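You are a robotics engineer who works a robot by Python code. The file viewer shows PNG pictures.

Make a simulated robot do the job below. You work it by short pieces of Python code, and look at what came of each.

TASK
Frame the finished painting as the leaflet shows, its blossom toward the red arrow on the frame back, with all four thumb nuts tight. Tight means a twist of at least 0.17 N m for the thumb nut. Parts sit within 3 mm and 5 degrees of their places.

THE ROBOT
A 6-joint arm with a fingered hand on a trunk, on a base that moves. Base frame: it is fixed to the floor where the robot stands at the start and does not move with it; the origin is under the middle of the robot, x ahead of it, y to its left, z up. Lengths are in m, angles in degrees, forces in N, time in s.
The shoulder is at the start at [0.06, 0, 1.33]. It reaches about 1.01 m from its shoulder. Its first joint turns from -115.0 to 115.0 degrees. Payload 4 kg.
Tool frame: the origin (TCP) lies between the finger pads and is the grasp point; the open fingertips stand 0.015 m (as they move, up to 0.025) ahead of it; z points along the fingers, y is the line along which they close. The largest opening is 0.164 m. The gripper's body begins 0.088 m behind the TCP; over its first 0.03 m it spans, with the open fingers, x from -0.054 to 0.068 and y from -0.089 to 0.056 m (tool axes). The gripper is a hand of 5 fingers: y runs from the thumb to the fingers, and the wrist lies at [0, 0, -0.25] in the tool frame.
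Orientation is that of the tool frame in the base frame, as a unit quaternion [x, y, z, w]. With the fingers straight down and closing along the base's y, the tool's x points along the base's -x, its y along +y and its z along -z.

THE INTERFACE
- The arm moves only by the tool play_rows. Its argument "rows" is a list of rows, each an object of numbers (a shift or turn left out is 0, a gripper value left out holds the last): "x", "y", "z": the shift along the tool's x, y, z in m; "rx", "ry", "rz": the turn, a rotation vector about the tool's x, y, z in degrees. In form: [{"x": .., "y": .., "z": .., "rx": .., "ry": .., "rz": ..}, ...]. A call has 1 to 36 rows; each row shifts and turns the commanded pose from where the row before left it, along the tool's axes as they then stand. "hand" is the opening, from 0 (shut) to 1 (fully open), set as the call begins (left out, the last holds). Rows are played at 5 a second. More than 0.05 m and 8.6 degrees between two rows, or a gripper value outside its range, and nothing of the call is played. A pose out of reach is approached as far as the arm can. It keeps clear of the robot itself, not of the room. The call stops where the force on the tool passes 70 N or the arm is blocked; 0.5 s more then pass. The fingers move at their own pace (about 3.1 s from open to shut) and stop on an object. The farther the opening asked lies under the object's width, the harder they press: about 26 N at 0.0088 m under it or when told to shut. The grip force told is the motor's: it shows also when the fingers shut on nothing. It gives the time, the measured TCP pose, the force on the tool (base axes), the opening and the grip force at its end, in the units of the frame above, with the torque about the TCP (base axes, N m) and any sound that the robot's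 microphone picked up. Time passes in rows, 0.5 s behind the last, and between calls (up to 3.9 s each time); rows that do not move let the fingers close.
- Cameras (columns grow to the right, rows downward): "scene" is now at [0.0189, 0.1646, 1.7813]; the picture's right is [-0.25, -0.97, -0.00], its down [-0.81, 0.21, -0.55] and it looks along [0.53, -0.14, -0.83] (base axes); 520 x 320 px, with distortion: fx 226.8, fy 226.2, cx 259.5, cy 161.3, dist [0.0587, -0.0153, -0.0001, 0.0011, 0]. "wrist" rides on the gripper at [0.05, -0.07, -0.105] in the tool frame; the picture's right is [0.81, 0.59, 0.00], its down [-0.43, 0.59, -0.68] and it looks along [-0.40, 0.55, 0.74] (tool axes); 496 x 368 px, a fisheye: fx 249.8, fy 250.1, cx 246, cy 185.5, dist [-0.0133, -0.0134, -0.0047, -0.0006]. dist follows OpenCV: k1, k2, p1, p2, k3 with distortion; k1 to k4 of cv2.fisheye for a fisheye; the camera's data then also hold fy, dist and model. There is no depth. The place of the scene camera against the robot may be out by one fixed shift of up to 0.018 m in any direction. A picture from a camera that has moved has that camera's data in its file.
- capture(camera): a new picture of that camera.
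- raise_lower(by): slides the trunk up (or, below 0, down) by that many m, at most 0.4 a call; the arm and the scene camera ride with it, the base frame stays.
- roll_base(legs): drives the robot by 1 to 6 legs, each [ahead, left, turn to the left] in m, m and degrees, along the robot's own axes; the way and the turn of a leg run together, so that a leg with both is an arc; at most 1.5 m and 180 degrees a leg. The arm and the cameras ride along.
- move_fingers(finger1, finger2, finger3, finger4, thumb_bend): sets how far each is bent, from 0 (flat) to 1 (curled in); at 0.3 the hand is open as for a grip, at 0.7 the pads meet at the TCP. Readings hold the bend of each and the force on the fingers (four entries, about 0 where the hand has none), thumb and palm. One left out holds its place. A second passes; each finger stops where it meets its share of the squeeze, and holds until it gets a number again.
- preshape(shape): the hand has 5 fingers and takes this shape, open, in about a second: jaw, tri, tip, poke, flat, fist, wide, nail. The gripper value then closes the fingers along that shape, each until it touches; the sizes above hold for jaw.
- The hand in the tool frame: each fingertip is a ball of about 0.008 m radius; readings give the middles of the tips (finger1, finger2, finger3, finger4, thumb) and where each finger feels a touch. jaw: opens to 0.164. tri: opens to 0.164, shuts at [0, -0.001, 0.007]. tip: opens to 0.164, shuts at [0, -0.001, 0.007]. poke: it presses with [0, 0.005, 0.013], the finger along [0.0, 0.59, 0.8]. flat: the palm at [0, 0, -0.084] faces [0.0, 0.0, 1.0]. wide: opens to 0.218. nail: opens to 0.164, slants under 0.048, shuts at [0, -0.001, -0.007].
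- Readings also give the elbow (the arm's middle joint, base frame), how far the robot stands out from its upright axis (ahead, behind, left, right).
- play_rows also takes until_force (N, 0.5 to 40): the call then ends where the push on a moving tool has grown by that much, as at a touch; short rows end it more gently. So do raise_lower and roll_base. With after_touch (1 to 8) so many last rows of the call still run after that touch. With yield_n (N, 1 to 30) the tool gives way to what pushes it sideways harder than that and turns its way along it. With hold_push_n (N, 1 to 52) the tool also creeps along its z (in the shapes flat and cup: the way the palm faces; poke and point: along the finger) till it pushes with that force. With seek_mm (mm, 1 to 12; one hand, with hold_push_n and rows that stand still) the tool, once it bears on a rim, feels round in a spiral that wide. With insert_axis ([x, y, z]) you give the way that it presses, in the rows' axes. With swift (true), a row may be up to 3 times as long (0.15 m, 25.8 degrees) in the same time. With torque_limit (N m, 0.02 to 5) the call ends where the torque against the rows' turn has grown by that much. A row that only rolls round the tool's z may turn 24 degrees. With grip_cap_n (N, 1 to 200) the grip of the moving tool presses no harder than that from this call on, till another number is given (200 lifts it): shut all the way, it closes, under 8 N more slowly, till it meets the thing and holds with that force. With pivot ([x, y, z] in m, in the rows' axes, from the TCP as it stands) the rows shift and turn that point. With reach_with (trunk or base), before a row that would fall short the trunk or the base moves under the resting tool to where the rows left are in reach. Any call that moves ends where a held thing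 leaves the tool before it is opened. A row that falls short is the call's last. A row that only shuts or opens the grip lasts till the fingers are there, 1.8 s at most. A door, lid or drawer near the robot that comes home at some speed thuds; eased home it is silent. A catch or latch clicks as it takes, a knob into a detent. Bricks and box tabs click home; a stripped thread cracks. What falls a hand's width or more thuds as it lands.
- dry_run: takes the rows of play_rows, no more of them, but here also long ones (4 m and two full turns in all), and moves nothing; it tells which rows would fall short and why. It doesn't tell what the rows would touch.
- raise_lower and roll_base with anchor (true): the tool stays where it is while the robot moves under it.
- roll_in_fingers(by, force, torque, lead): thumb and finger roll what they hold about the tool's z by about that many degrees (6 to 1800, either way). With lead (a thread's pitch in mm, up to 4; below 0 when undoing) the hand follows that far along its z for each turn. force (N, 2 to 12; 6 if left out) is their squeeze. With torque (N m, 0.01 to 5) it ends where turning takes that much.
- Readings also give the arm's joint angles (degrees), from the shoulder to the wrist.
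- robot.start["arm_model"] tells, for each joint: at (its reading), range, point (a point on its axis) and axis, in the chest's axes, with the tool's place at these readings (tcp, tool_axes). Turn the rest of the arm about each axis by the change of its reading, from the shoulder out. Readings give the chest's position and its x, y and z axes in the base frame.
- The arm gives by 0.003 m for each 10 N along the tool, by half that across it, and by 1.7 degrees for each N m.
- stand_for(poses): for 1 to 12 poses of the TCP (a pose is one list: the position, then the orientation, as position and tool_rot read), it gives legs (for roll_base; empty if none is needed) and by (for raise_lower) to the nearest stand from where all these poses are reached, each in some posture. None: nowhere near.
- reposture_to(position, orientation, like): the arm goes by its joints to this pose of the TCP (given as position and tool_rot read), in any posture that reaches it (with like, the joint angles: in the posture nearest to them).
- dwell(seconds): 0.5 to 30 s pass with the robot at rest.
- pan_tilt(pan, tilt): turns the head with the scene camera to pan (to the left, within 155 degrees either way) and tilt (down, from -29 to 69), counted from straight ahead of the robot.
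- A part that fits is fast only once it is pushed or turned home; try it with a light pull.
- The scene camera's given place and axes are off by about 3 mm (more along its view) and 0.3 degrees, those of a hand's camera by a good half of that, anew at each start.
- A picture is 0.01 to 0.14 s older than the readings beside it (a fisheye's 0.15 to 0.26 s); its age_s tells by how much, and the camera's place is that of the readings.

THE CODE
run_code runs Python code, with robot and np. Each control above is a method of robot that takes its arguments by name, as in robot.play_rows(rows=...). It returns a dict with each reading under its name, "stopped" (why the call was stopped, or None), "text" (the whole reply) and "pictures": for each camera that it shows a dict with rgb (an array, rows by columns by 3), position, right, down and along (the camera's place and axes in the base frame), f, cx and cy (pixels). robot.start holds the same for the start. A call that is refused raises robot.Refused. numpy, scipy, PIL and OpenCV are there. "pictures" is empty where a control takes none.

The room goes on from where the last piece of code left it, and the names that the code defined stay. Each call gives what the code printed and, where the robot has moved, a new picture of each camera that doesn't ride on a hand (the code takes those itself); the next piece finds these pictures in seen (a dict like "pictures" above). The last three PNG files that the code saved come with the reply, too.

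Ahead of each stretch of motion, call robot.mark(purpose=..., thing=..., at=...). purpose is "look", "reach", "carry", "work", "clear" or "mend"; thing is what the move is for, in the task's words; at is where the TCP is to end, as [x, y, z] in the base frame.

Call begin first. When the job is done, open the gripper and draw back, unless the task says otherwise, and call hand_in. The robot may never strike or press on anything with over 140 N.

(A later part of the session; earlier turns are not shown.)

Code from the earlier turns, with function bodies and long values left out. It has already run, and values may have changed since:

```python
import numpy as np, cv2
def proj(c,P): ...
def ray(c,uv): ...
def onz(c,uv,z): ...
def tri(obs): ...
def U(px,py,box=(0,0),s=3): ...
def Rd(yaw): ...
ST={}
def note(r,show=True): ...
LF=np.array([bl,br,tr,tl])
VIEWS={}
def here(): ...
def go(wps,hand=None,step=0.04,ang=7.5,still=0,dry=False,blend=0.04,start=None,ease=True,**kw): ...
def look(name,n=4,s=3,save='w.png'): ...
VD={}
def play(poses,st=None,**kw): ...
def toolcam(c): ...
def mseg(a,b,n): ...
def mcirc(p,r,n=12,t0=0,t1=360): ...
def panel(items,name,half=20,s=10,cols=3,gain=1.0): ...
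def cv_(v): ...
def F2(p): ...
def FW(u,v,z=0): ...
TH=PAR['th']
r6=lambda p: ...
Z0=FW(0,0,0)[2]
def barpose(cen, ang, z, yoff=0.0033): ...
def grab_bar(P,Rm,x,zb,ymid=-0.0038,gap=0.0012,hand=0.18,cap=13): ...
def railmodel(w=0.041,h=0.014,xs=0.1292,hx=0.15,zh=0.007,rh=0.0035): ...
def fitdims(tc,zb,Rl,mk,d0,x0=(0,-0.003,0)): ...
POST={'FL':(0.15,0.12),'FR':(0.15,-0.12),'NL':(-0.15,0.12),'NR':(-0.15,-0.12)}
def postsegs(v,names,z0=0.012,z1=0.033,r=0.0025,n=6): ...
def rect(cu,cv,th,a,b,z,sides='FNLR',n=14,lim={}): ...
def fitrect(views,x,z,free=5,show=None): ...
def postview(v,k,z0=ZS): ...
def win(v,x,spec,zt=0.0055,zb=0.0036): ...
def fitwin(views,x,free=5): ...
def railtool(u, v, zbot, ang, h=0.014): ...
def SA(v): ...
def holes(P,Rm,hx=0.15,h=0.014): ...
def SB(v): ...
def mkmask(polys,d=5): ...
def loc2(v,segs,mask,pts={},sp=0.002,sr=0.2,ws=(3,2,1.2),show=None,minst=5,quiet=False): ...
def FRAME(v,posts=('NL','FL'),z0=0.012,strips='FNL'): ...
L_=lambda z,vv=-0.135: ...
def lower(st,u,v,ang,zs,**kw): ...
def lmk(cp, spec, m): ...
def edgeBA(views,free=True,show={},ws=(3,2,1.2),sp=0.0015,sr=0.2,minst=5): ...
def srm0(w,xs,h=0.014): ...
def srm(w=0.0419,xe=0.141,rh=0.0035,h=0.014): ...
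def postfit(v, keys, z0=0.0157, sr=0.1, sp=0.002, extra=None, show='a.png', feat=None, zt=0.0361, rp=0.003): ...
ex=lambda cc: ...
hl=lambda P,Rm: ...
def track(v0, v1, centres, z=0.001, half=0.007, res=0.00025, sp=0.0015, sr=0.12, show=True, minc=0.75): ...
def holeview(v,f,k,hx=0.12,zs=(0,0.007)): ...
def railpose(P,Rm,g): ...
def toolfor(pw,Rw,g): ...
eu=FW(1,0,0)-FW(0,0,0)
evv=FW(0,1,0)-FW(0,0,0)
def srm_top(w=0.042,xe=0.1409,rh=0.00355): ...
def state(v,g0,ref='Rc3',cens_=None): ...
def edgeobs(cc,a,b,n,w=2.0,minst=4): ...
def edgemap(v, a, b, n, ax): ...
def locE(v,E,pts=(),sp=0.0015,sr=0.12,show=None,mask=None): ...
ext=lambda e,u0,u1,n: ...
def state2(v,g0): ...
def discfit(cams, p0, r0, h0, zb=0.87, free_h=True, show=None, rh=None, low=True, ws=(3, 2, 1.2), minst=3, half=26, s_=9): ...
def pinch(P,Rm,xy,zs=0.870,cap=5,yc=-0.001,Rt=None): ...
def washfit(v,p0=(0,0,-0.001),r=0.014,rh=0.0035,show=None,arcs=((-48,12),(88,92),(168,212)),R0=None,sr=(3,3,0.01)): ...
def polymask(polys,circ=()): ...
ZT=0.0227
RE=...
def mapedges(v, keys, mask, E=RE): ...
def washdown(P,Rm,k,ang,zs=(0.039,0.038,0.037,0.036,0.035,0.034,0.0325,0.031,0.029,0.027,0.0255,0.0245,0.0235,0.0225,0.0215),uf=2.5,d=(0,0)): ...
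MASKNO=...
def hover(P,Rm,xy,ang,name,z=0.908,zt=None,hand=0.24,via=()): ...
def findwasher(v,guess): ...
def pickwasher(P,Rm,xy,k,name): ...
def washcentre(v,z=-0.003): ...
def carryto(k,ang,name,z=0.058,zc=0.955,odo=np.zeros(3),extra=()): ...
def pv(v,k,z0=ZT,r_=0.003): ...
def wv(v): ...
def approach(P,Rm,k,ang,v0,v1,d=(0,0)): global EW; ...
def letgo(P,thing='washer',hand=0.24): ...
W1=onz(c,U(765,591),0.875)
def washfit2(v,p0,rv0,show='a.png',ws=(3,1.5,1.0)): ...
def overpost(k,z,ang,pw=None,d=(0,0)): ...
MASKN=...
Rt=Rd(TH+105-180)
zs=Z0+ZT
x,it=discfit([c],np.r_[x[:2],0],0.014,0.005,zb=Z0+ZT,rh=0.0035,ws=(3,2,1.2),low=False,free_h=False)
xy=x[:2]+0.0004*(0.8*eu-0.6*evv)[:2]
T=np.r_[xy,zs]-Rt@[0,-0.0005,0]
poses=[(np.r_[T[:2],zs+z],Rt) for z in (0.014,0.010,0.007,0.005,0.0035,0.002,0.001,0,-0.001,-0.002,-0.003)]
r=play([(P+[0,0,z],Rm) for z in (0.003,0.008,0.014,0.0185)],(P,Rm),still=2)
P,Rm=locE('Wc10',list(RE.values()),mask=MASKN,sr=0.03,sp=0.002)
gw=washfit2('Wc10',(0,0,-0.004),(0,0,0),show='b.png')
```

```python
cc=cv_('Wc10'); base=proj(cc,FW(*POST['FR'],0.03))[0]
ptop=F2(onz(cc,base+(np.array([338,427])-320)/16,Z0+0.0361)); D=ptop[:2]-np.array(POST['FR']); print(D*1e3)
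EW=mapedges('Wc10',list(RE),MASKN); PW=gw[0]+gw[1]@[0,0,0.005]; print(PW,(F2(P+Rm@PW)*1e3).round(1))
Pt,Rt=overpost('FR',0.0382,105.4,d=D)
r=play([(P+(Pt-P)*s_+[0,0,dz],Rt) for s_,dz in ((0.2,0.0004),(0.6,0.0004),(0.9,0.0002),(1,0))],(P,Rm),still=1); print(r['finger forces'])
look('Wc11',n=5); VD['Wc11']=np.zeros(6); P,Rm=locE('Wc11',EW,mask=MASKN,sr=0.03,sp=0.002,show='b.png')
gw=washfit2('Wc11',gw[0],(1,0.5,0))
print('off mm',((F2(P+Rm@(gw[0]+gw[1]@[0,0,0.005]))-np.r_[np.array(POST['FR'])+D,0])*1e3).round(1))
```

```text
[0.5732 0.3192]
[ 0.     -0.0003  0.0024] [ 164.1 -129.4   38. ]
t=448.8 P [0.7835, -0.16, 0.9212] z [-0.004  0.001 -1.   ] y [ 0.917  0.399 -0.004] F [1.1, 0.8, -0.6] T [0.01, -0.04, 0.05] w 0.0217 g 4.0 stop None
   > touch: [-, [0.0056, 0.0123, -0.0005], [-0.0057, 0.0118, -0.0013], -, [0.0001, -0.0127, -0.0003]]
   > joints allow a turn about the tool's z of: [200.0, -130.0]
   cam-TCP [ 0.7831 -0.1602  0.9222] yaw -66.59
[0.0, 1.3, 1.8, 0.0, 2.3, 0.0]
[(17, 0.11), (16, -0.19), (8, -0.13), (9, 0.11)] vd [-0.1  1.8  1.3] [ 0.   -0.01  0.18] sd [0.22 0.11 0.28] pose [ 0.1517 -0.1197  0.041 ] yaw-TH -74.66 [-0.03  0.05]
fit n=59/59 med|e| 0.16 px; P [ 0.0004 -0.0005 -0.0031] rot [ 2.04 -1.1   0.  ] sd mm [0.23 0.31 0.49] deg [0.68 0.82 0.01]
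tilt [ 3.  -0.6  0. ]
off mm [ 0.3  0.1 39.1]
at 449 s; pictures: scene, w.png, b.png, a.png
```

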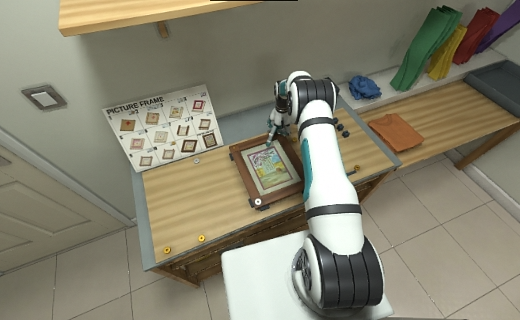

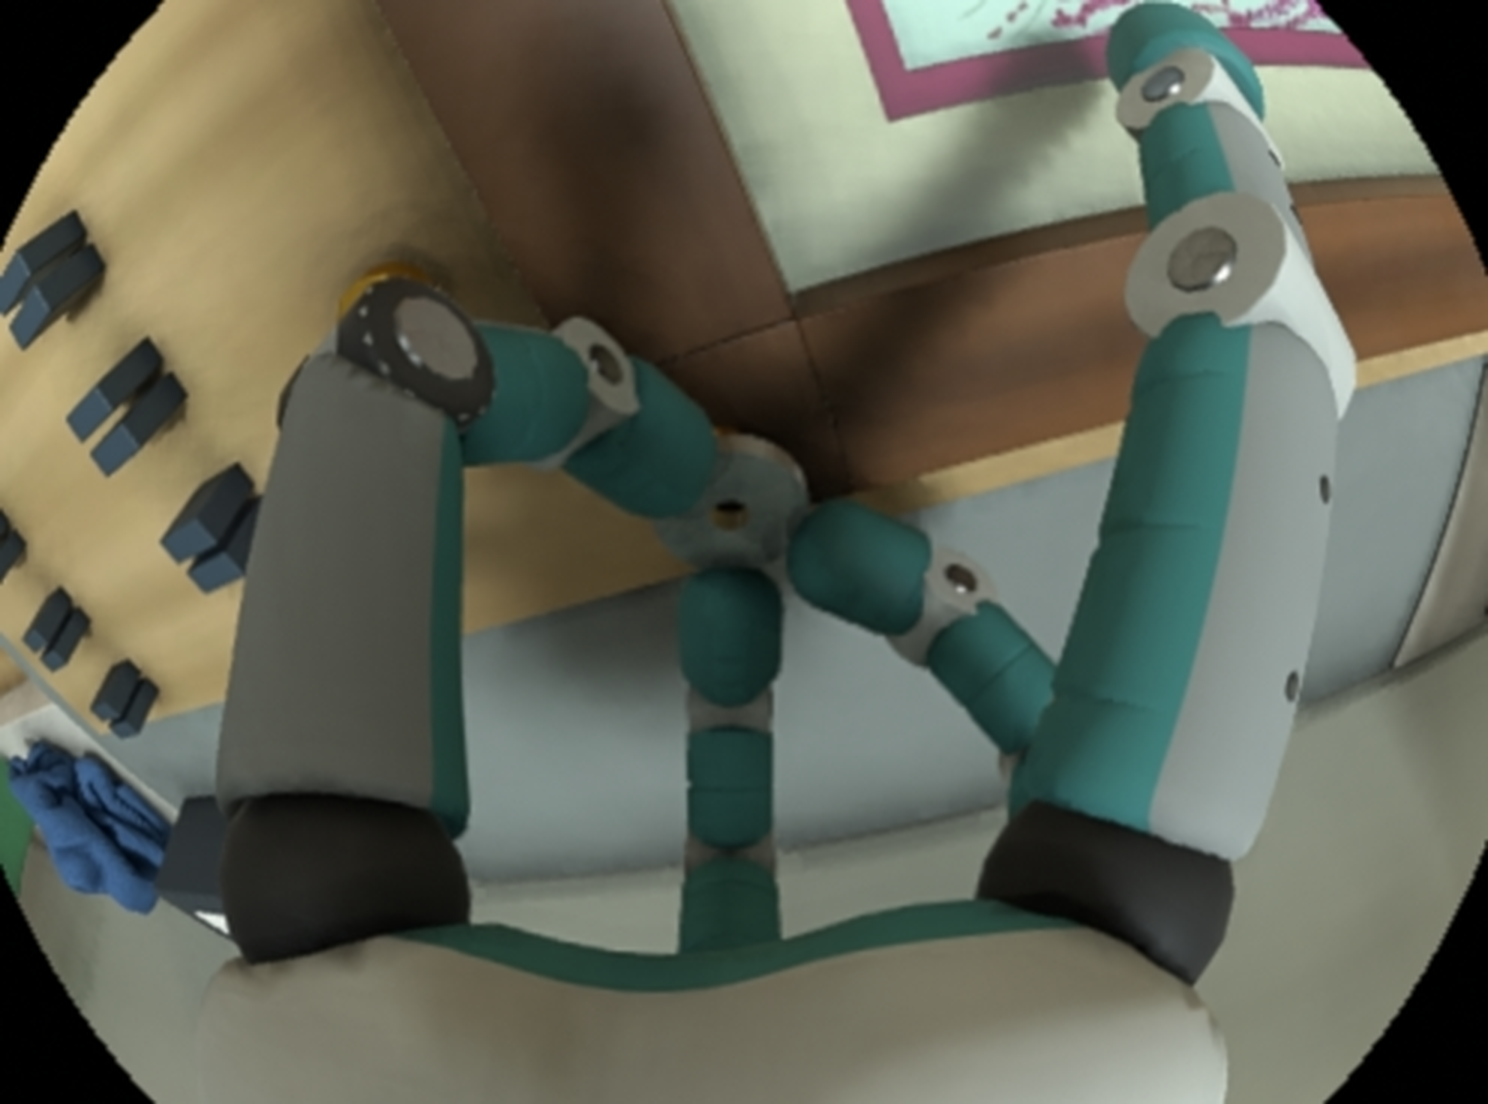

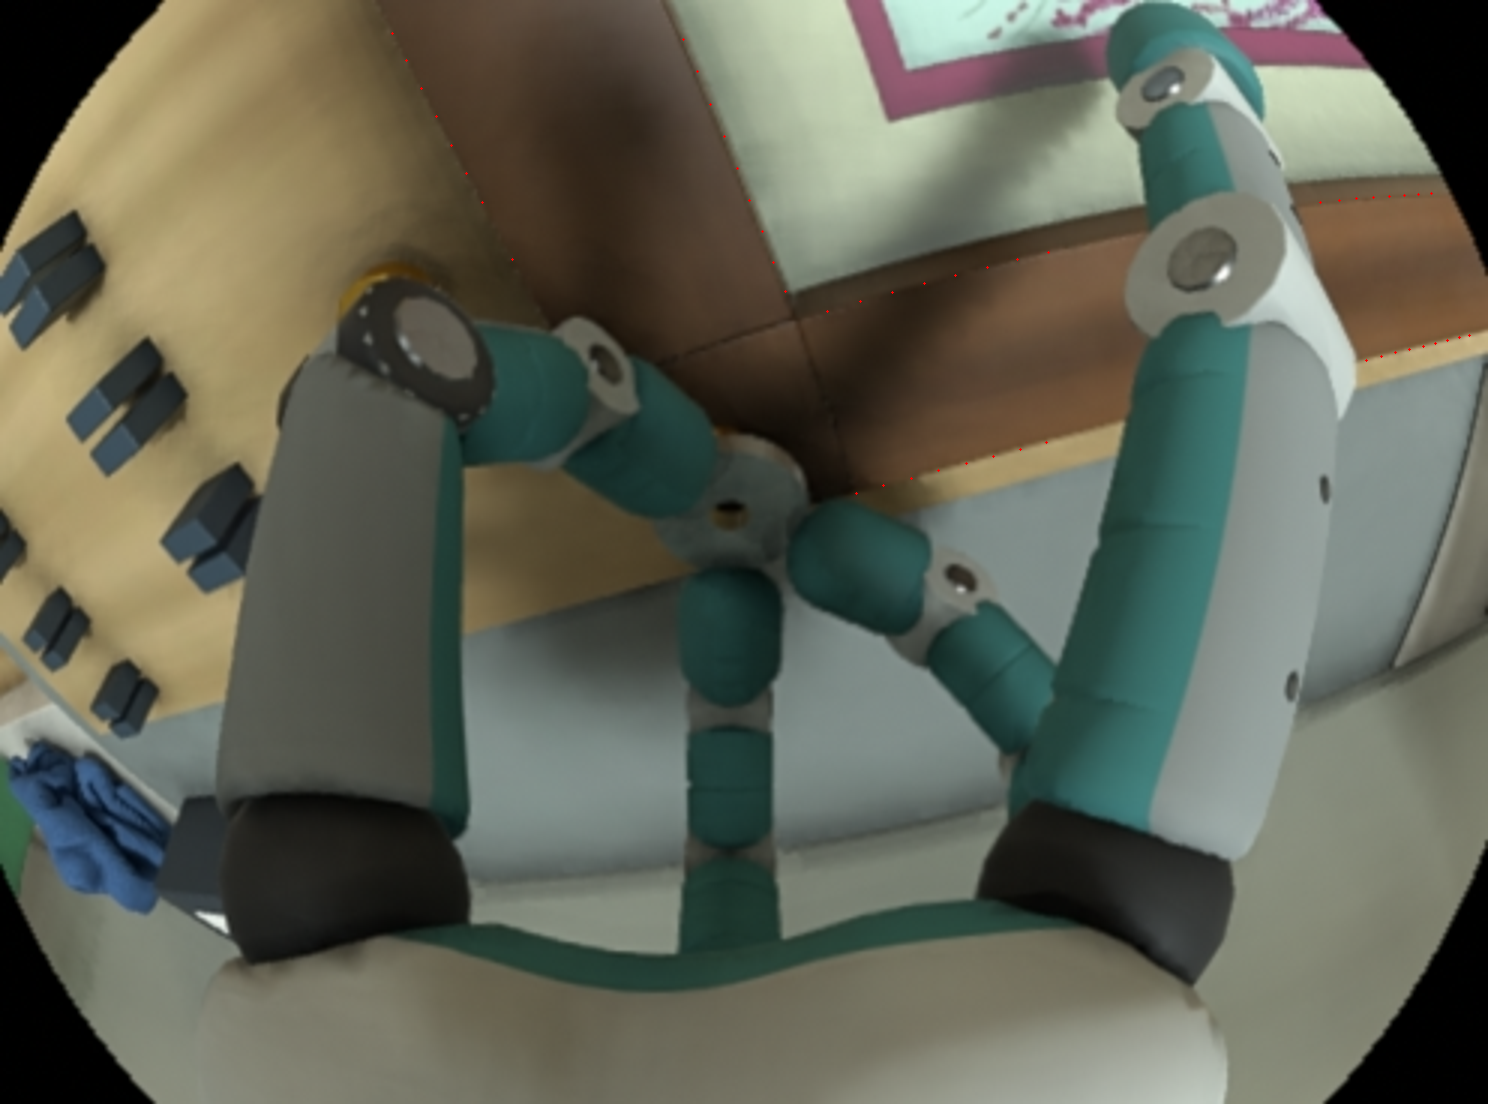

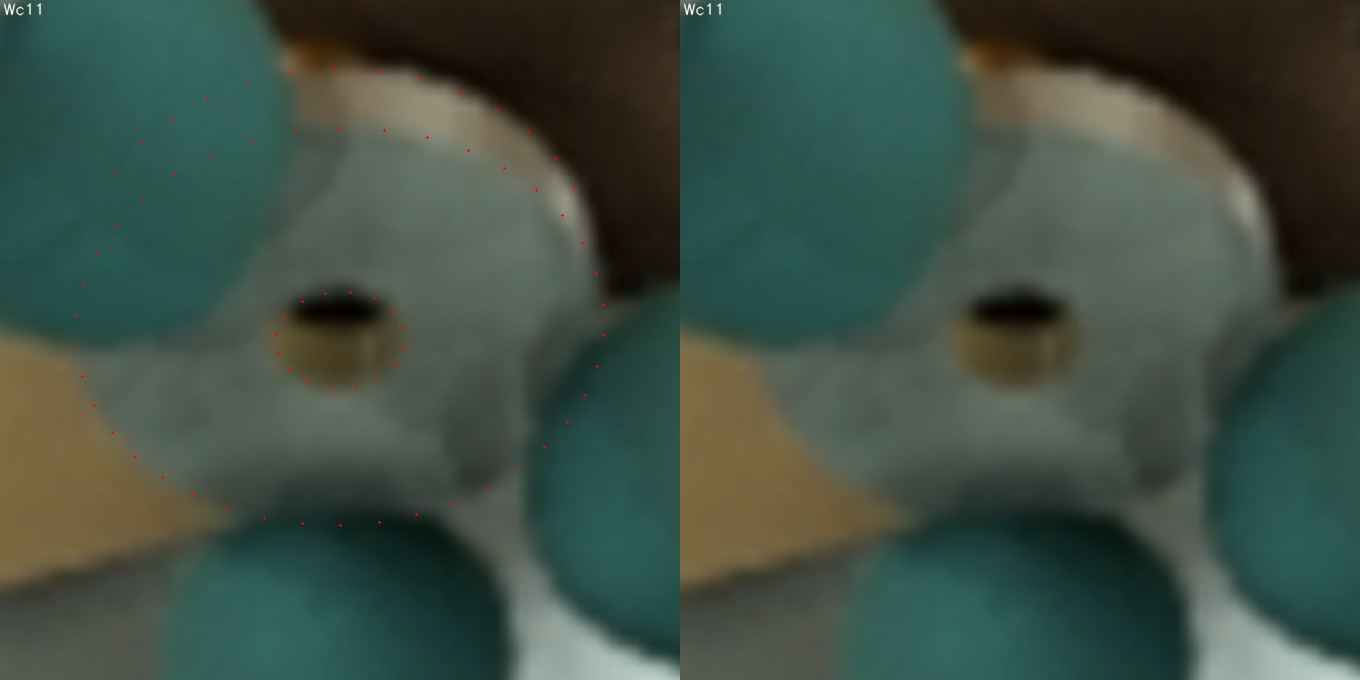

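```python
def pv2(v,k,d,cen=0.028):
    cc=cv_(v); p=np.array(POST[k])+d; return (v+' '+k,cc,FW(*p,cen),[(mcirc(FW(*p,ZT),0.003,28)[0],(0,255,0)),(mcirc(FW(*p,0.0361),0.0025,16)[0],(255,0,255))])
panel([pv2('Wc10','FR',D),pv2('Wc11','FR',D),pv2('Wb4','NL',np.array([-0.0004,-0.00035]))],'a.png',half=14,s=16,cols=3,gain=2.2)
print([((a*1e3).round(1).tolist(),(b*1e3).round(1).tolist()) for a,b,n in EW])
sv=VD['Wc11'].copy()
def seam(v,a,b,n,ax,half=2.0):
    # dark line between two pieces
    cc=cv_(v); X,Tn=mseg(FW(*a),FW(*b),n); e=(eu,evv)[ax]; s=np.arange(-0.003,0.00301,0.00005); g=cc['rgb'].astype(np.float32).mean(2)
    pr_=np.array([cv2.remap(g,*[proj(cc,X+d*e)[None,:,i].astype(np.float32) for i in (0,1)],cv2.INTER_CUBIC).mean() for d in s])
    from scipy.ndimage import gaussian_filter1d as gf
    dd=gf(pr_,8,order=2); return s[10:-10][dd[10:-10].argmax()]*1e3
for v in ('Wc10','Wc11'): print(v,seam(v,(0.129,-0.128,ZT),(0.129,-0.103,ZT),20,0),seam(v,(0.132,-0.0986,ZT),(0.162,-0.0986,ZT),20,1))
```

```text
[([170.7, -135.0, 22.7], [171.4, 135.0, 22.7]), ([129.2, -93.0, 22.7], [128.7, 93.0, 22.7]), ([-165.0, -141.9, 22.7], [165.0, -140.8, 22.7]), ([-123.0, -99.0, 22.7], [123.0, -99.0, 22.7])]
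Wc10 -0.299999999999993 -0.04999999999999233
Wc11 -0.4999999999999935 -0.14999999999999258
at 449 s; pictures: a.png
```

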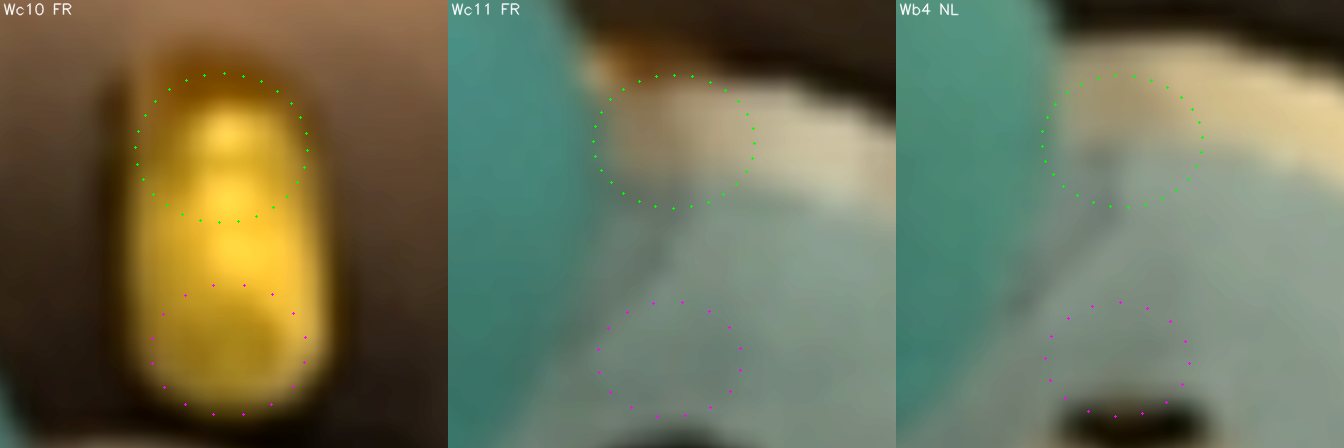

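```python
PW=gw[0]+gw[1]@[0,0,0.005]; D2=D+[-0.0001,-0.00005]
r=washdown(P,Rm,'FR',105.4,zs=(0.038,0.037,0.036,0.035,0.034,0.0325,0.031,0.029,0.027,0.0255,0.0245,0.0235,0.0225,0.0215),d=D2)
c=look('Wc12',n=6); VD['Wc12']=np.zeros(6)
P,Rm=locE('Wc12',EW,mask=MASKN,sr=0.05); print((F2(P+Rm@PW)*1e3).round(1))
```

```text
t=452.0 P [0.7815, -0.1603, 0.9065] z [ 0.004 -0.001 -1.   ] y [0.917 0.399 0.004] F [0.0, 1.1, 1.2] T [0.04, -0.01, -0.02] w 0.0223 g 4.4 stop stopped in row 14: the force on the tool changed by as much as was asked; the commanded pose now lies on the row's line, as far along as the tool got
   > touch: [-, [0.0059, 0.012, -0.0009], [-0.0048, 0.012, -0.0012], -, [-0.0021, -0.0136, -0.0011]]
   > joints allow a turn about the tool's z of: [200.0, -130.0]
   > stopped in row 14: the force on the tool changed by as much as was asked; the commanded pose now lies on the row's line, as far along as the tool got
   cam-TCP [ 0.7827 -0.1585  0.9082] yaw -66.61
[0.23, 0.71, 0.71, 0.23, 0.59] [0.0, 2.1, 1.8, 0.1, 3.3, 0.0]
[(13, 0.18), (14, -0.39), (14, -0.1), (10, 0.17)] vd [-0.3 -0.2  0.3] [ 0.04 -0.03  0.43] sd [0.2  0.15 0.21] pose [ 0.1512 -0.1193  0.026 ] yaw-TH -74.43 [ 0.04 -0.31]
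[ 150.4 -119.2   24.1]
at 452 s; pictures: scene, w.png
```

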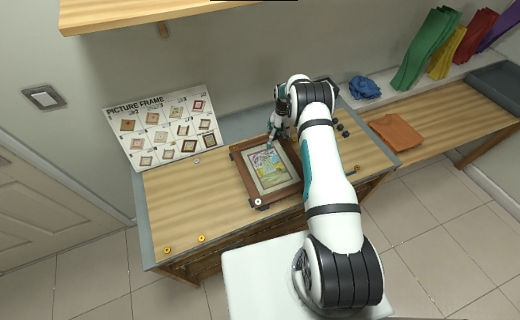

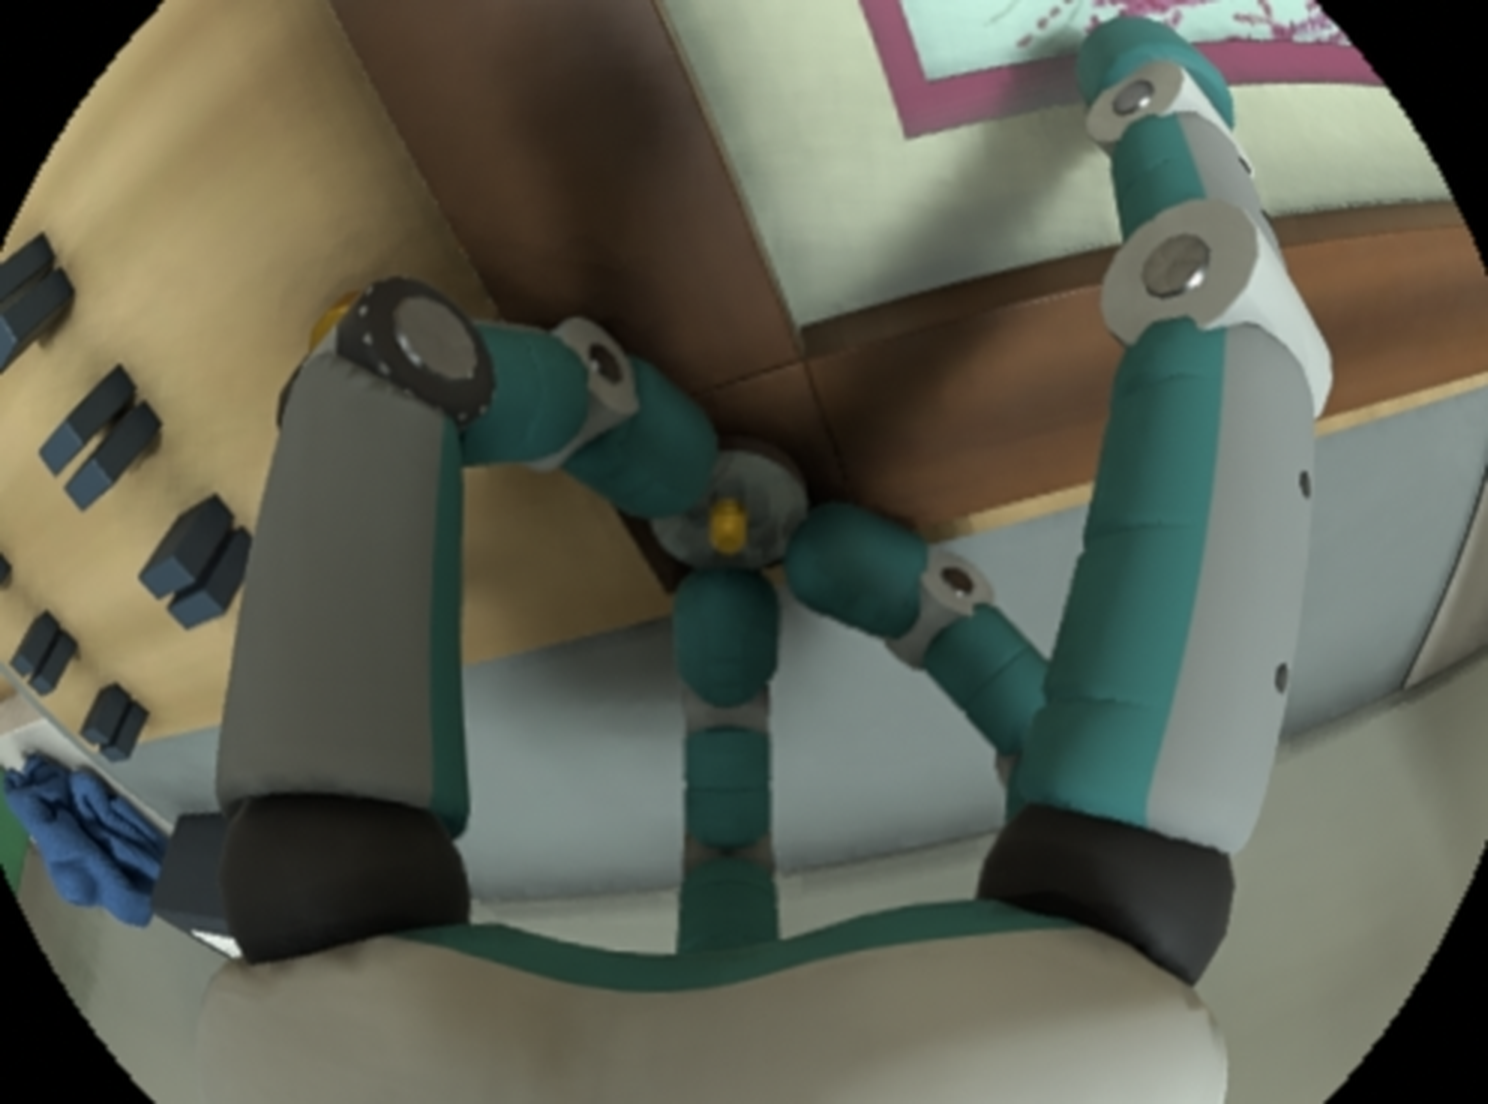

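```python
for lab,obs in (('corner',[('Wc1',(525,783)),('Wb3',(1282,725)),('Rc4',(1306,293)),('Rc3',(1357,375))]),('nut',[('Wc1',(592,803)),('Wb3',(1342,712)),('Rc4',(1402,281)),('Rc3',(1436,374))]),('nut2',[('Wb3',(1375,795)),('Wb4',(1392,822)),('Rd4',(1400,803)),('Wa8',(0,0))][:3])):
    p,e=tri([(cv_(v),U(*q)) for v,q in obs]); print(lab,(F2(p)*1e3).round(1),e)
print((np.array([F2(p) for p in LF])*1e3).round(0))
tc=toolcam(VIEWS['Wc1'])
def onpl(q,n,d):
    r_=ray(tc,U(*q)); n=np.array(n); return tc['position']+r_*(d-n@tc['position'])/(n@r_)
n2=np.array([np.sin(np.radians(54)),-np.cos(np.radians(54)),0])
for d in (0.007,0.009):
    print('f2 DIP',onpl((1001,593),n2,d)-d*n2,'thumb DIP',onpl((562,318),[1,0,0],d)-[d,0,0],'thumb PIP',onpl((390,310),[1,0,0],d+0.002)-[d+0.002,0,0])
tc=toolcam(VIEWS['Wc5'])
for d in (0.007,0.009): print('shut f2 DIP',onpl((906,553),n2,d)-d*n2,'PIP',onpl((1045,697),n2,d+0.001)-(d+0.001)*n2)
```

```text
corner [220.9 156.  -16.2] [0.0022, 0.0008, 0.0024, 0.001]
nut [227.2 191.   -2.9] [0.0007, 0.0016, 0.0007, 0.0006]
nut2 [254.3 191.2  45.8] [0.0006, 0.0016, 0.0022]
[[220. 590. -26.]
 [220. 166. -26.]
 [376. 165. 234.]
 [375. 590. 236.]]
f2 DIP [ 0.0293  0.0403 -0.0131] thumb DIP [ 0.     -0.0484 -0.0125] thumb PIP [ 0.     -0.0667 -0.0432]
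f2 DIP [ 0.0281  0.0386 -0.0156] thumb DIP [-0.     -0.0493 -0.0168] thumb PIP [-0.     -0.0668 -0.0461]
shut f2 DIP [ 0.0178  0.0245 -0.009 ] PIP [ 0.0302  0.0415 -0.0374]
shut f2 DIP [ 0.0169  0.0233 -0.0116] PIP [ 0.0289  0.0398 -0.0392]
at 452 s; pictures: none, as the robot has not moved
```

```python
letgo(P,hand=0.215)
robot.mark(purpose='reach',thing='washer',at=[float(W1[0]),float(W1[1]),0.870])
P,Rm=hover(P,Rm,W1-0.003*eu,90,'Wd1',zt=0.95,hand=0.215,via=[(P+[0,0,0.05],Rm),(FW(0.15,0.15,0.08),Rd(TH+93-180))])
x=findwasher('Wd1',W1); print(ST['fingertips'])
```

```text
let go 0.0349 [0.0, 0.2, 0.0] [0.0, 0.0, 0.0, 0.0, 0.0, 0.1] [0.0, 0.67, 0.67, 0.0, 0.55]
t=457.7 P [0.7434, 0.263, 0.9071] z [-0.005 -0.003 -1.   ] y [ 0.989  0.145 -0.006] F [0.9, 0.0, 0.3] T [0.01, 0.01, 0.04] w 0.0349 g 0.1 stop None
   > mean force: [-0.5, -0.03, -0.16]
   > joints allow a turn about the tool's z of: [150.0, -190.0]
   cam-TCP [0.7428 0.2635 0.9072] err mm [ 0.7 -0.9 -0.8] deg [-0.25  0.29 -0.07]
[0.0, 0.67, 0.67, 0.0, 0.55]
[739.2092 412.6312]
xy [0.7441 0.2646] frame [173.7 304.3] dia 28.0 h 5.0 hole 6.5 med 0.14
[[0.1126, -0.0372, -0.0105], [0.0151, 0.0207, -0.0068], [-0.0151, 0.0199, -0.008], [-0.1136, -0.0357, -0.0109], [-0.0005, -0.0252, -0.0076]]
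at 458 s; pictures: scene, w.png, a.png
```

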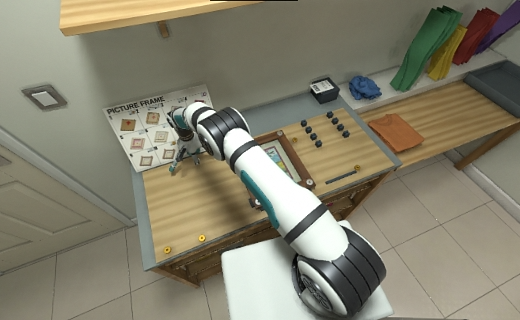

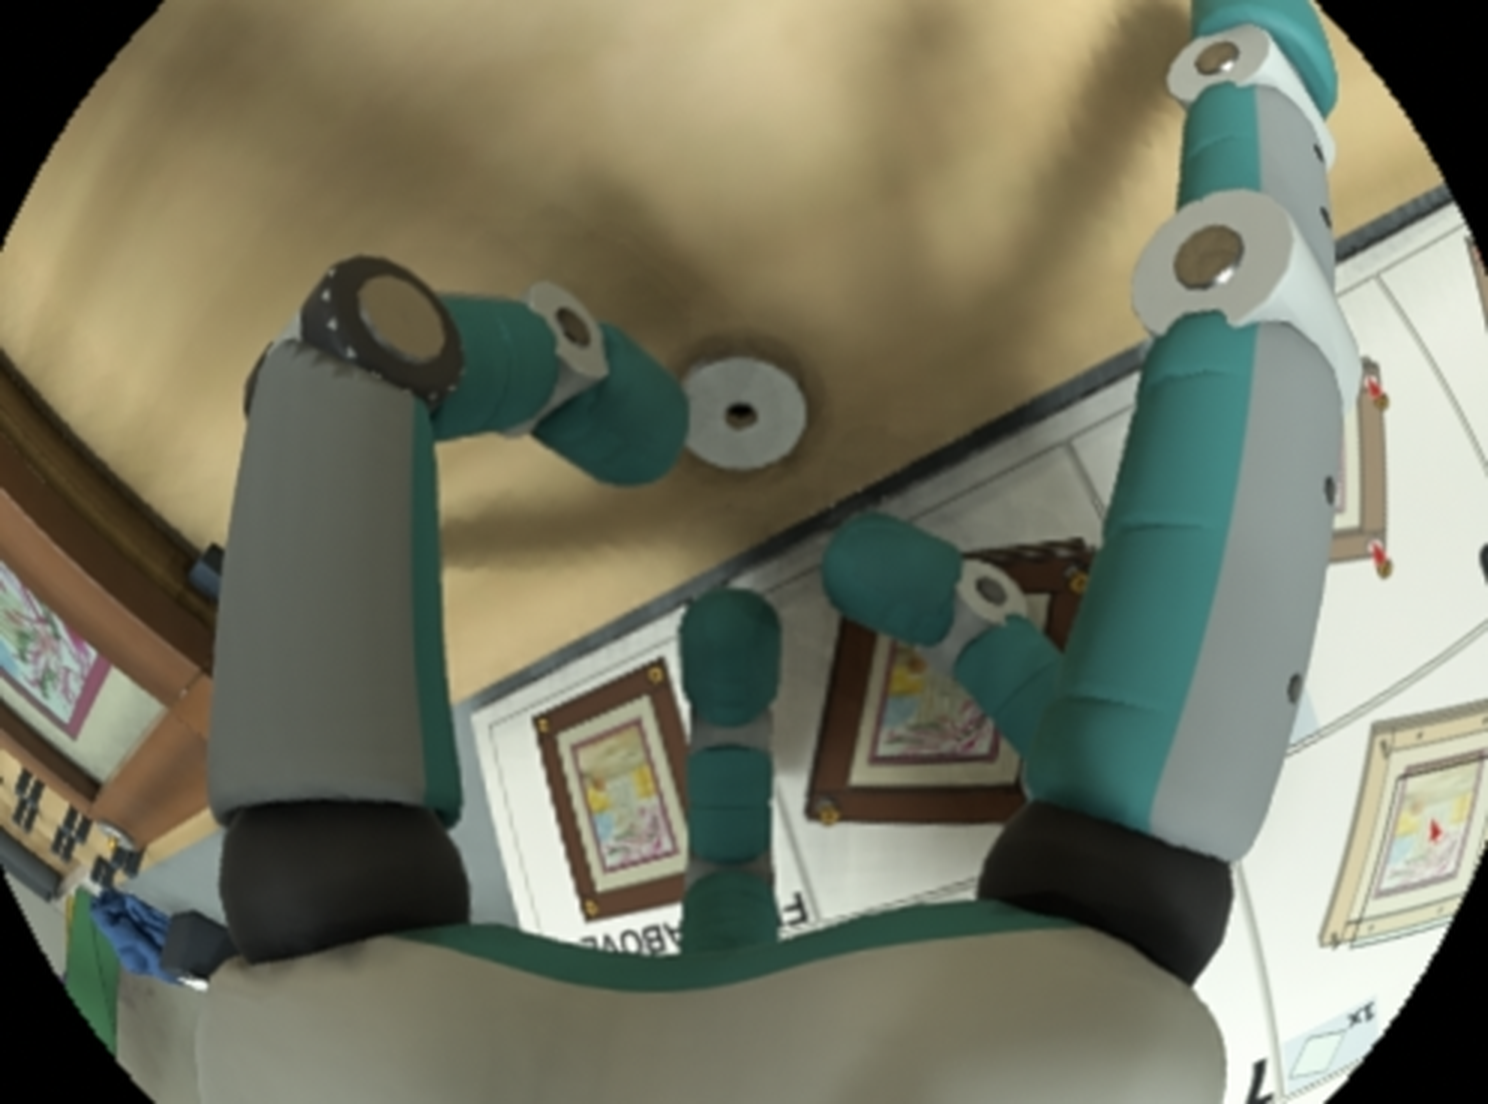

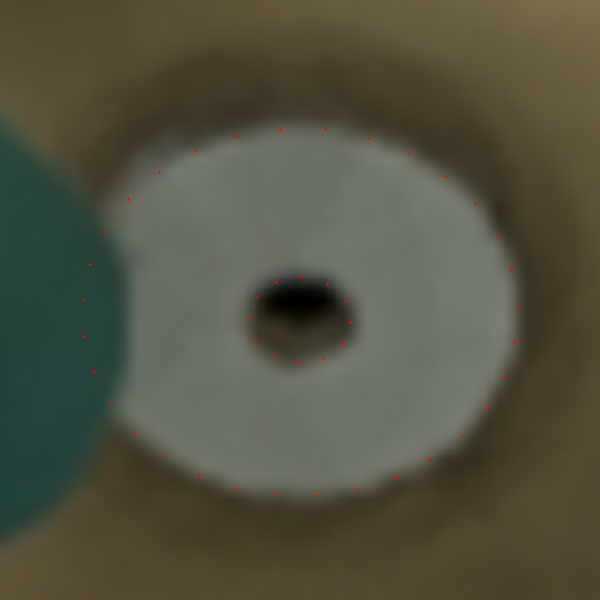

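```python
r=pinch(P,Rm,x[:2],yc=0.0003)
look('Wd2',n=4); gw=washfit('Wd2',p0=(0,0,-0.004))
```

```text
t=461.0 P [0.745, 0.2649, 0.8684] z [ 0.001  0.002 -1.   ] y [0.99  0.144 0.002] F [0.0, -1.1, 1.7] T [-0.03, 0.05, 0.01] w 0.0352 g 0.1 stop stopped in row 12: the force on the tool changed by as much as was asked; the commanded pose now lies on the row's line, as far along as the tool got
   > touch: [-, -, -, -, [-0.0002, -0.0252, -0.0007]]
   > joints allow a turn about the tool's z of: [150.0, -190.0]
   > stopped in row 12: the force on the tool changed by as much as was asked; the commanded pose now lies on the row's line, as far along as the tool got
   cam-TCP [0.745  0.2662 0.8705] yaw -81.72
[[0.1126, -0.0372, -0.0105], [0.0148, 0.0212, -0.0081], [-0.0151, 0.0199, -0.008], [-0.1136, -0.0357, -0.0109], [0.0, -0.025, -0.008]] [0.0, 0.2, 0.0, 0.0, 1.6, 0.0]
fit n=44/44 med|e| 0.08 px; P [-0.0005  0.0001 -0.0055] rot [ 0.26 -0.65 -0.  ] sd mm [0.36 0.49 0.71] deg [0.73 0.87 0.01]
at 461 s; pictures: scene, w.png
```

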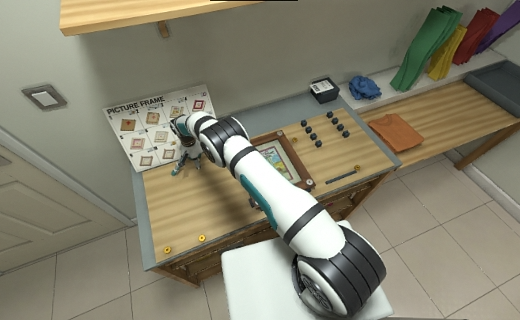

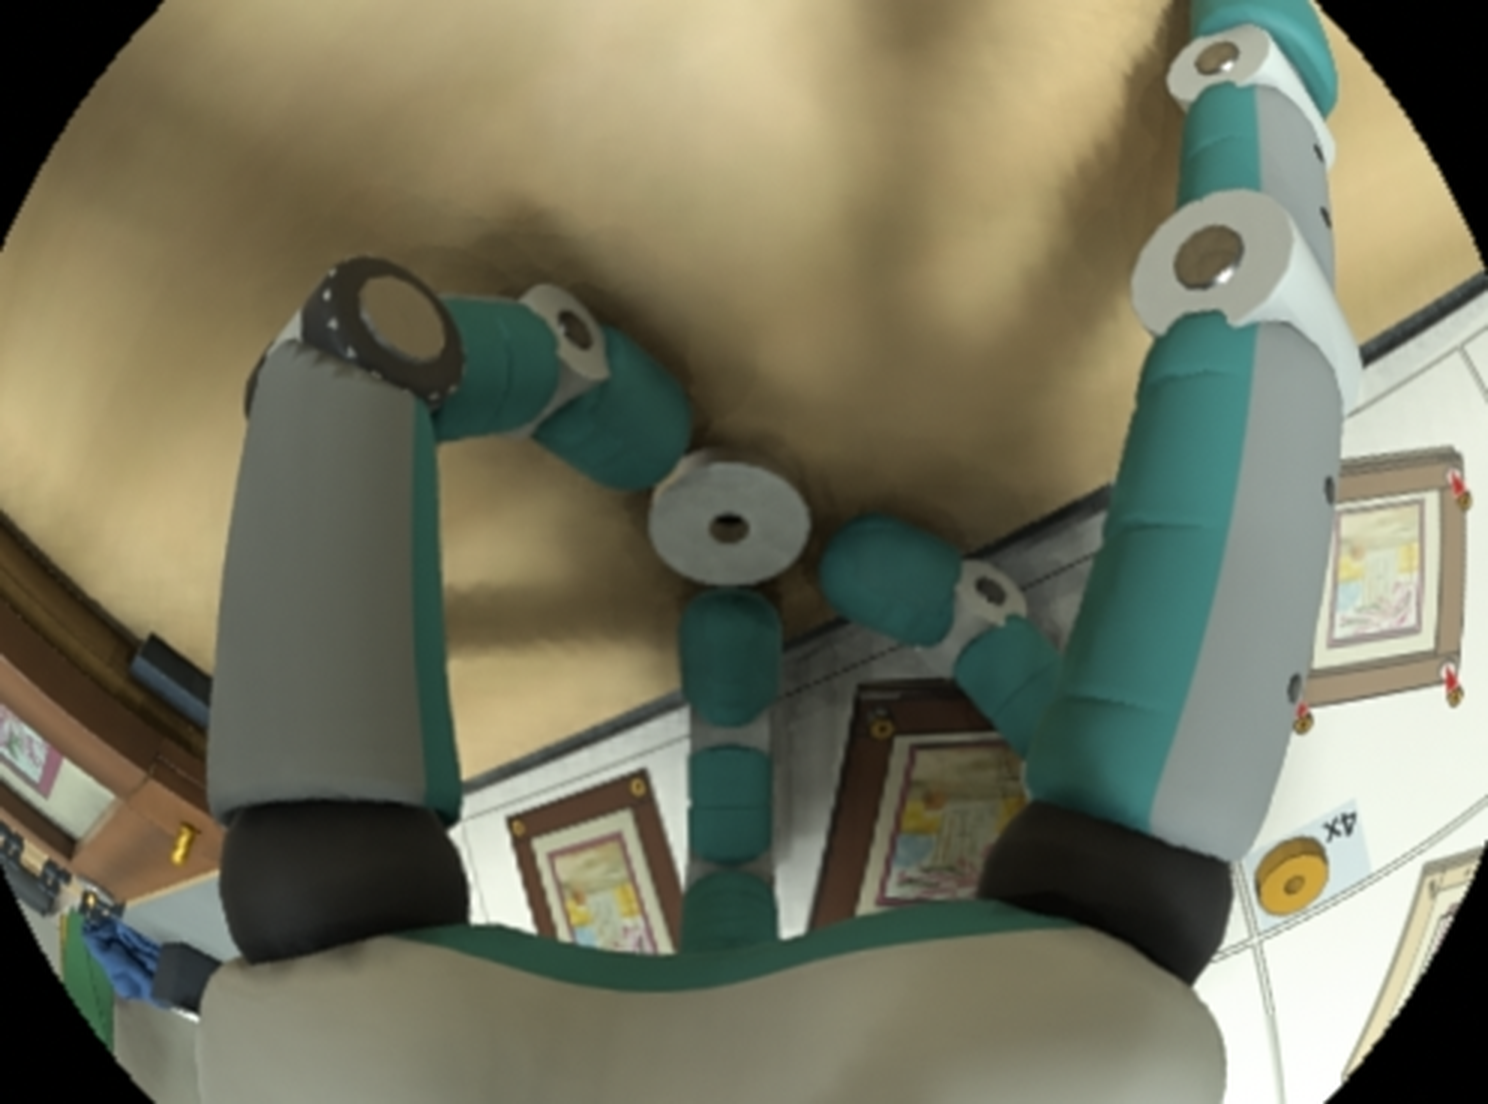

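```python
r=note(robot.play_rows(rows=[dict(x=0.0)]*3,hand=0.0,grip_cap_n=5,hold_push_n=3)); print(r['bend'],r['finger forces'])
if 0.018<r['width']<0.03 and r['gripper_force']>3:
    robot.mark(purpose='carry',thing='washer',at=[float(a) for a in FW(*POST['FL'],0.025)])
    r=note(robot.play_rows(rows=[dict(z=-0.004),dict(z=-0.008),dict(z=-0.008),dict(z=-0.008)])); print(r['bend'],r['fingertips'],r['finger forces'])
look('Wd3',n=5); gw=washfit2('Wd3',(0,0,-0.003),(0,0,0))
```

```text
t=462.9 P [0.7446, 0.2632, 0.8709] z [-0.001 -0.002 -1.   ] y [ 0.99   0.144 -0.002] F [0.6, -1.1, 6.7] T [-0.1, 0.21, -0.01] w 0.0231 g 4.4 stop None
   > mean force: [-0.35, -0.12, 5.14]
   > touch: [[0.1056, -0.0344, 0.0025], [0.0054, 0.0122, -0.0017], [-0.0059, 0.012, -0.0021], [-0.1044, -0.0341, 0.0018], [-0.0029, -0.0141, -0.002]]
   > joints allow a turn about the tool's z of: [150.0, -190.0]
[0.12, 0.71, 0.71, 0.12, 0.58] [3.3, 1.7, 2.0, 3.8, 2.7, 0.0]
t=464.2 P [0.7435, 0.2639, 0.8963] z [ 0.006  0.    -1.   ] y [0.99  0.144 0.006] F [0.2, -0.3, -0.2] T [0.01, 0.01, 0.0] w 0.0225 g 4.9 stop None
   > touch: [-, [0.0048, 0.013, -0.0014], [-0.0061, 0.0116, -0.0006], -, [-0.0027, -0.0142, -0.0008]]
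   > joints allow a turn about the tool's z of: [150.0, -190.0]
[0.16, 0.71, 0.71, 0.18, 0.58] [[0.0999, -0.0331, 0.0001], [0.0114, 0.0148, -0.0084], [-0.0106, 0.0157, -0.0082], [-0.098, -0.0323, 0.0028], [0.0002, -0.0192, -0.0082]] [0.0, 1.6, 1.9, 0.0, 2.8, 0.0]
fit n=59/59 med|e| 0.20 px; P [ 0.0001  0.0002 -0.0025] rot [ 2.5  -4.23 -0.  ] sd mm [0.22 0.3  0.48] deg [0.96 0.81 0.01]
tilt [ 2.5 -4.2 -0. ]
at 464 s; pictures: scene, w.png, a.png
```

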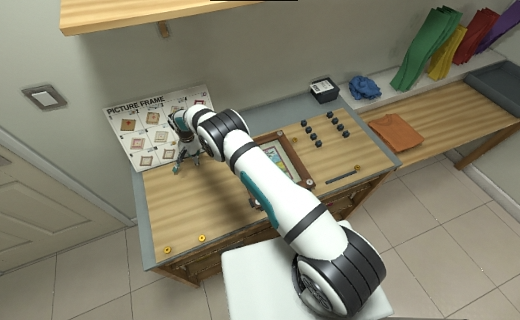

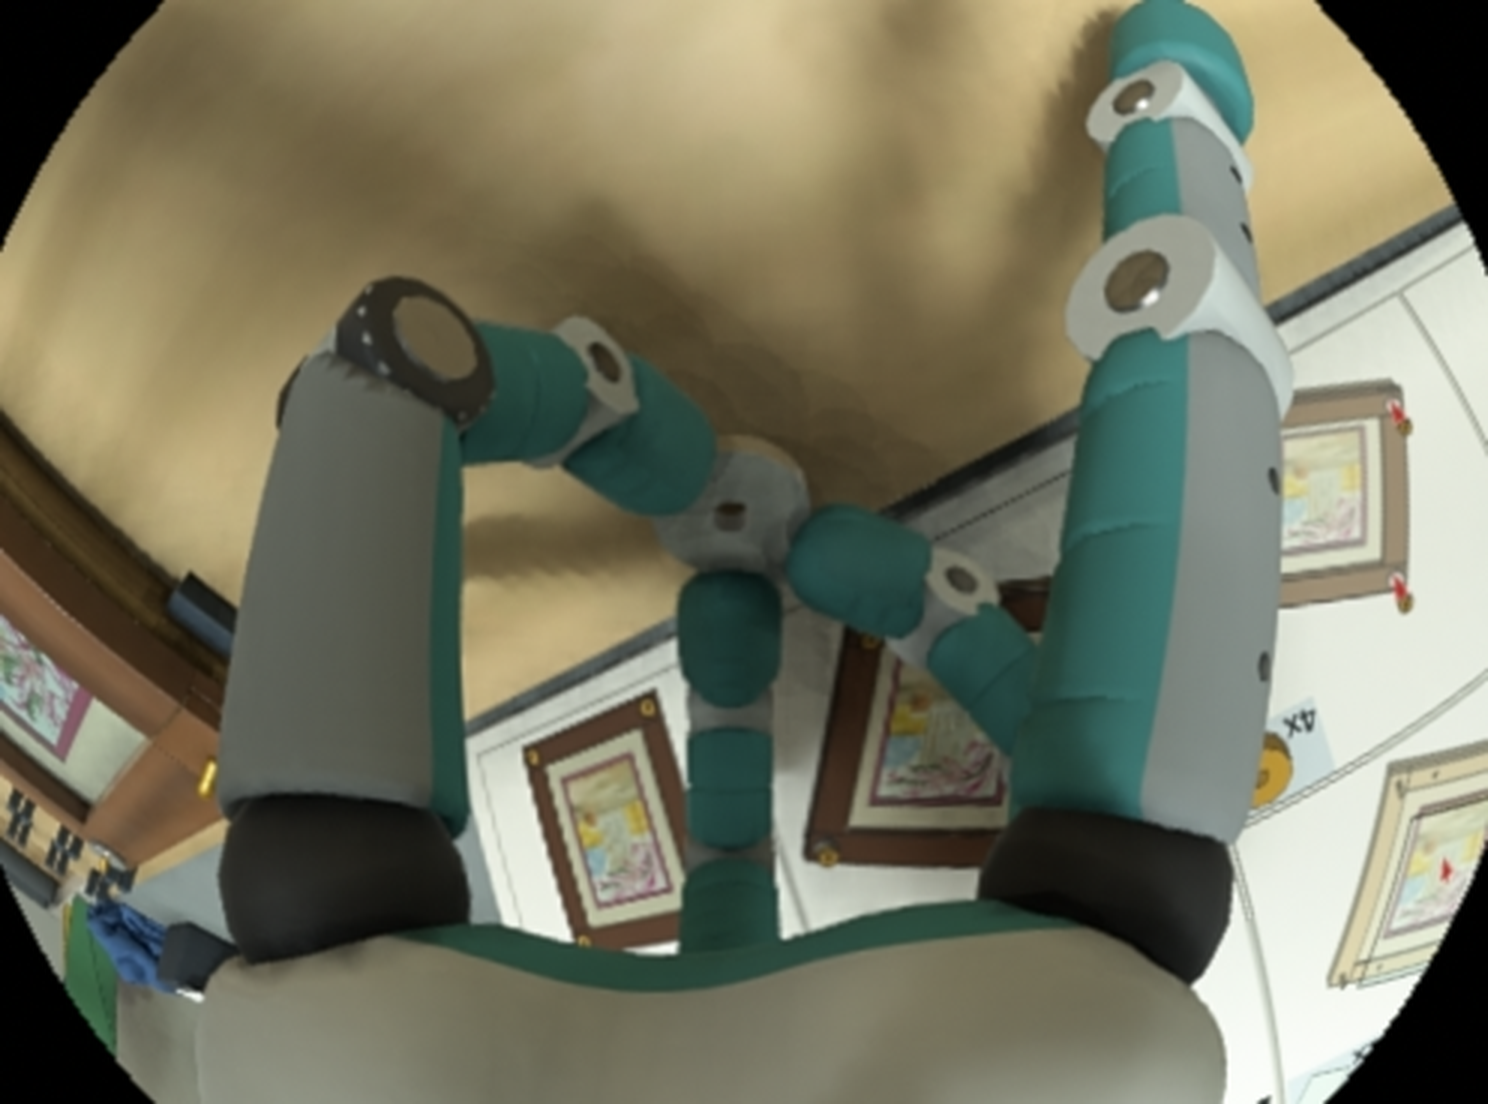

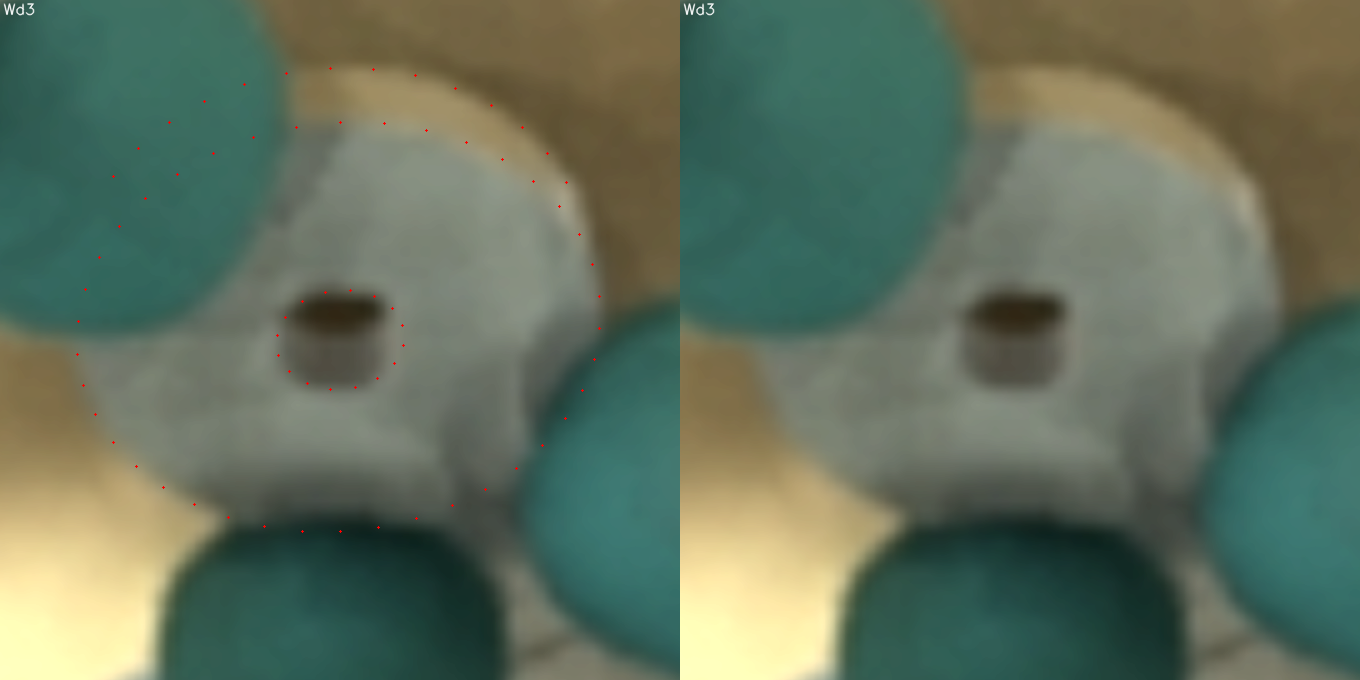

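```python
PW=np.array([0.0001,-0.0002,0.002]); RW=np.eye(3)
P,Rm=here(); Pt,Rt=overpost('FL',0.058,75)
wps=[(P+[-0.006,-0.006,0.045],Rm),(Pt+0.05*evv+[0,0,0.006],Rt),(Pt,Rt)]
r=go(wps,start=(P,Rm),step=0.025,blend=0.02,still=2); print(r['bend'],r['finger forces'])
look('Wd4',n=5); VD['Wd4']=np.zeros(6)
P,Rm=locE('Wd4',list(RE.values()),mask=MASKN,show='b.png',sr=0.04,sp=0.002)
gw=washfit2('Wd4',gw[0],(2,-2,0),show=None); PW=gw[0]+gw[1]@[0,0,0.005]; print(PW,(F2(P+Rm@PW)*1e3).round(1))
panel([pv('Wd4','FL')],'a.png',half=20,s=16,cols=1,gain=1.6)
```

```text
t=467.0 P [0.7479, 0.0784, 0.9409] z [-0.001 -0.001 -1.   ] y [ 0.993 -0.119 -0.001] F [0.5, 0.1, 0.0] T [0.03, -0.03, 0.01] w 0.0229 g 4.9 stop None
   > mean force: [-0.07, -0.29, -0.43]
   > touch: [-, [0.0051, 0.0127, -0.0009], [-0.0059, 0.012, -0.0012], -, [-0.0033, -0.0126, -0.0013]]
   > joints allow a turn about the tool's z of: [150.0, -180.0]
   cam-TCP [0.7472 0.0797 0.9414] err mm [-0.1  1.1 -1.2] deg [-0.06  0.05 -0.07]
[0.16, 0.71, 0.71, 0.18, 0.59] [0.1, 1.6, 1.7, 0.0, 3.1, 0.1]
[(24, 0.1), (7, -0.15), (22, -0.03), (21, -0.03), (25, -0.08), (16, 0.12)] vd [-1.  -1.3  1. ] [ 0.41 -0.03  0.39] sd [0.31 0.1  0.55] pose [0.1497 0.1209 0.0594] yaw-TH -104.68 [0.36 0.02]
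fit n=59/59 med|e| 0.15 px; P [ 0.0008 -0.0006 -0.0039] rot [-0.54  0.47 -0.  ] sd mm [0.24 0.32 0.51] deg [0.73 0.77 0.01]
tilt [ 1.5 -1.5  0. ]
[ 0.0007 -0.0007  0.0011] [149.1 121.7  58.3]
at 467 s; pictures: scene, w.png, b.png, a.png
```

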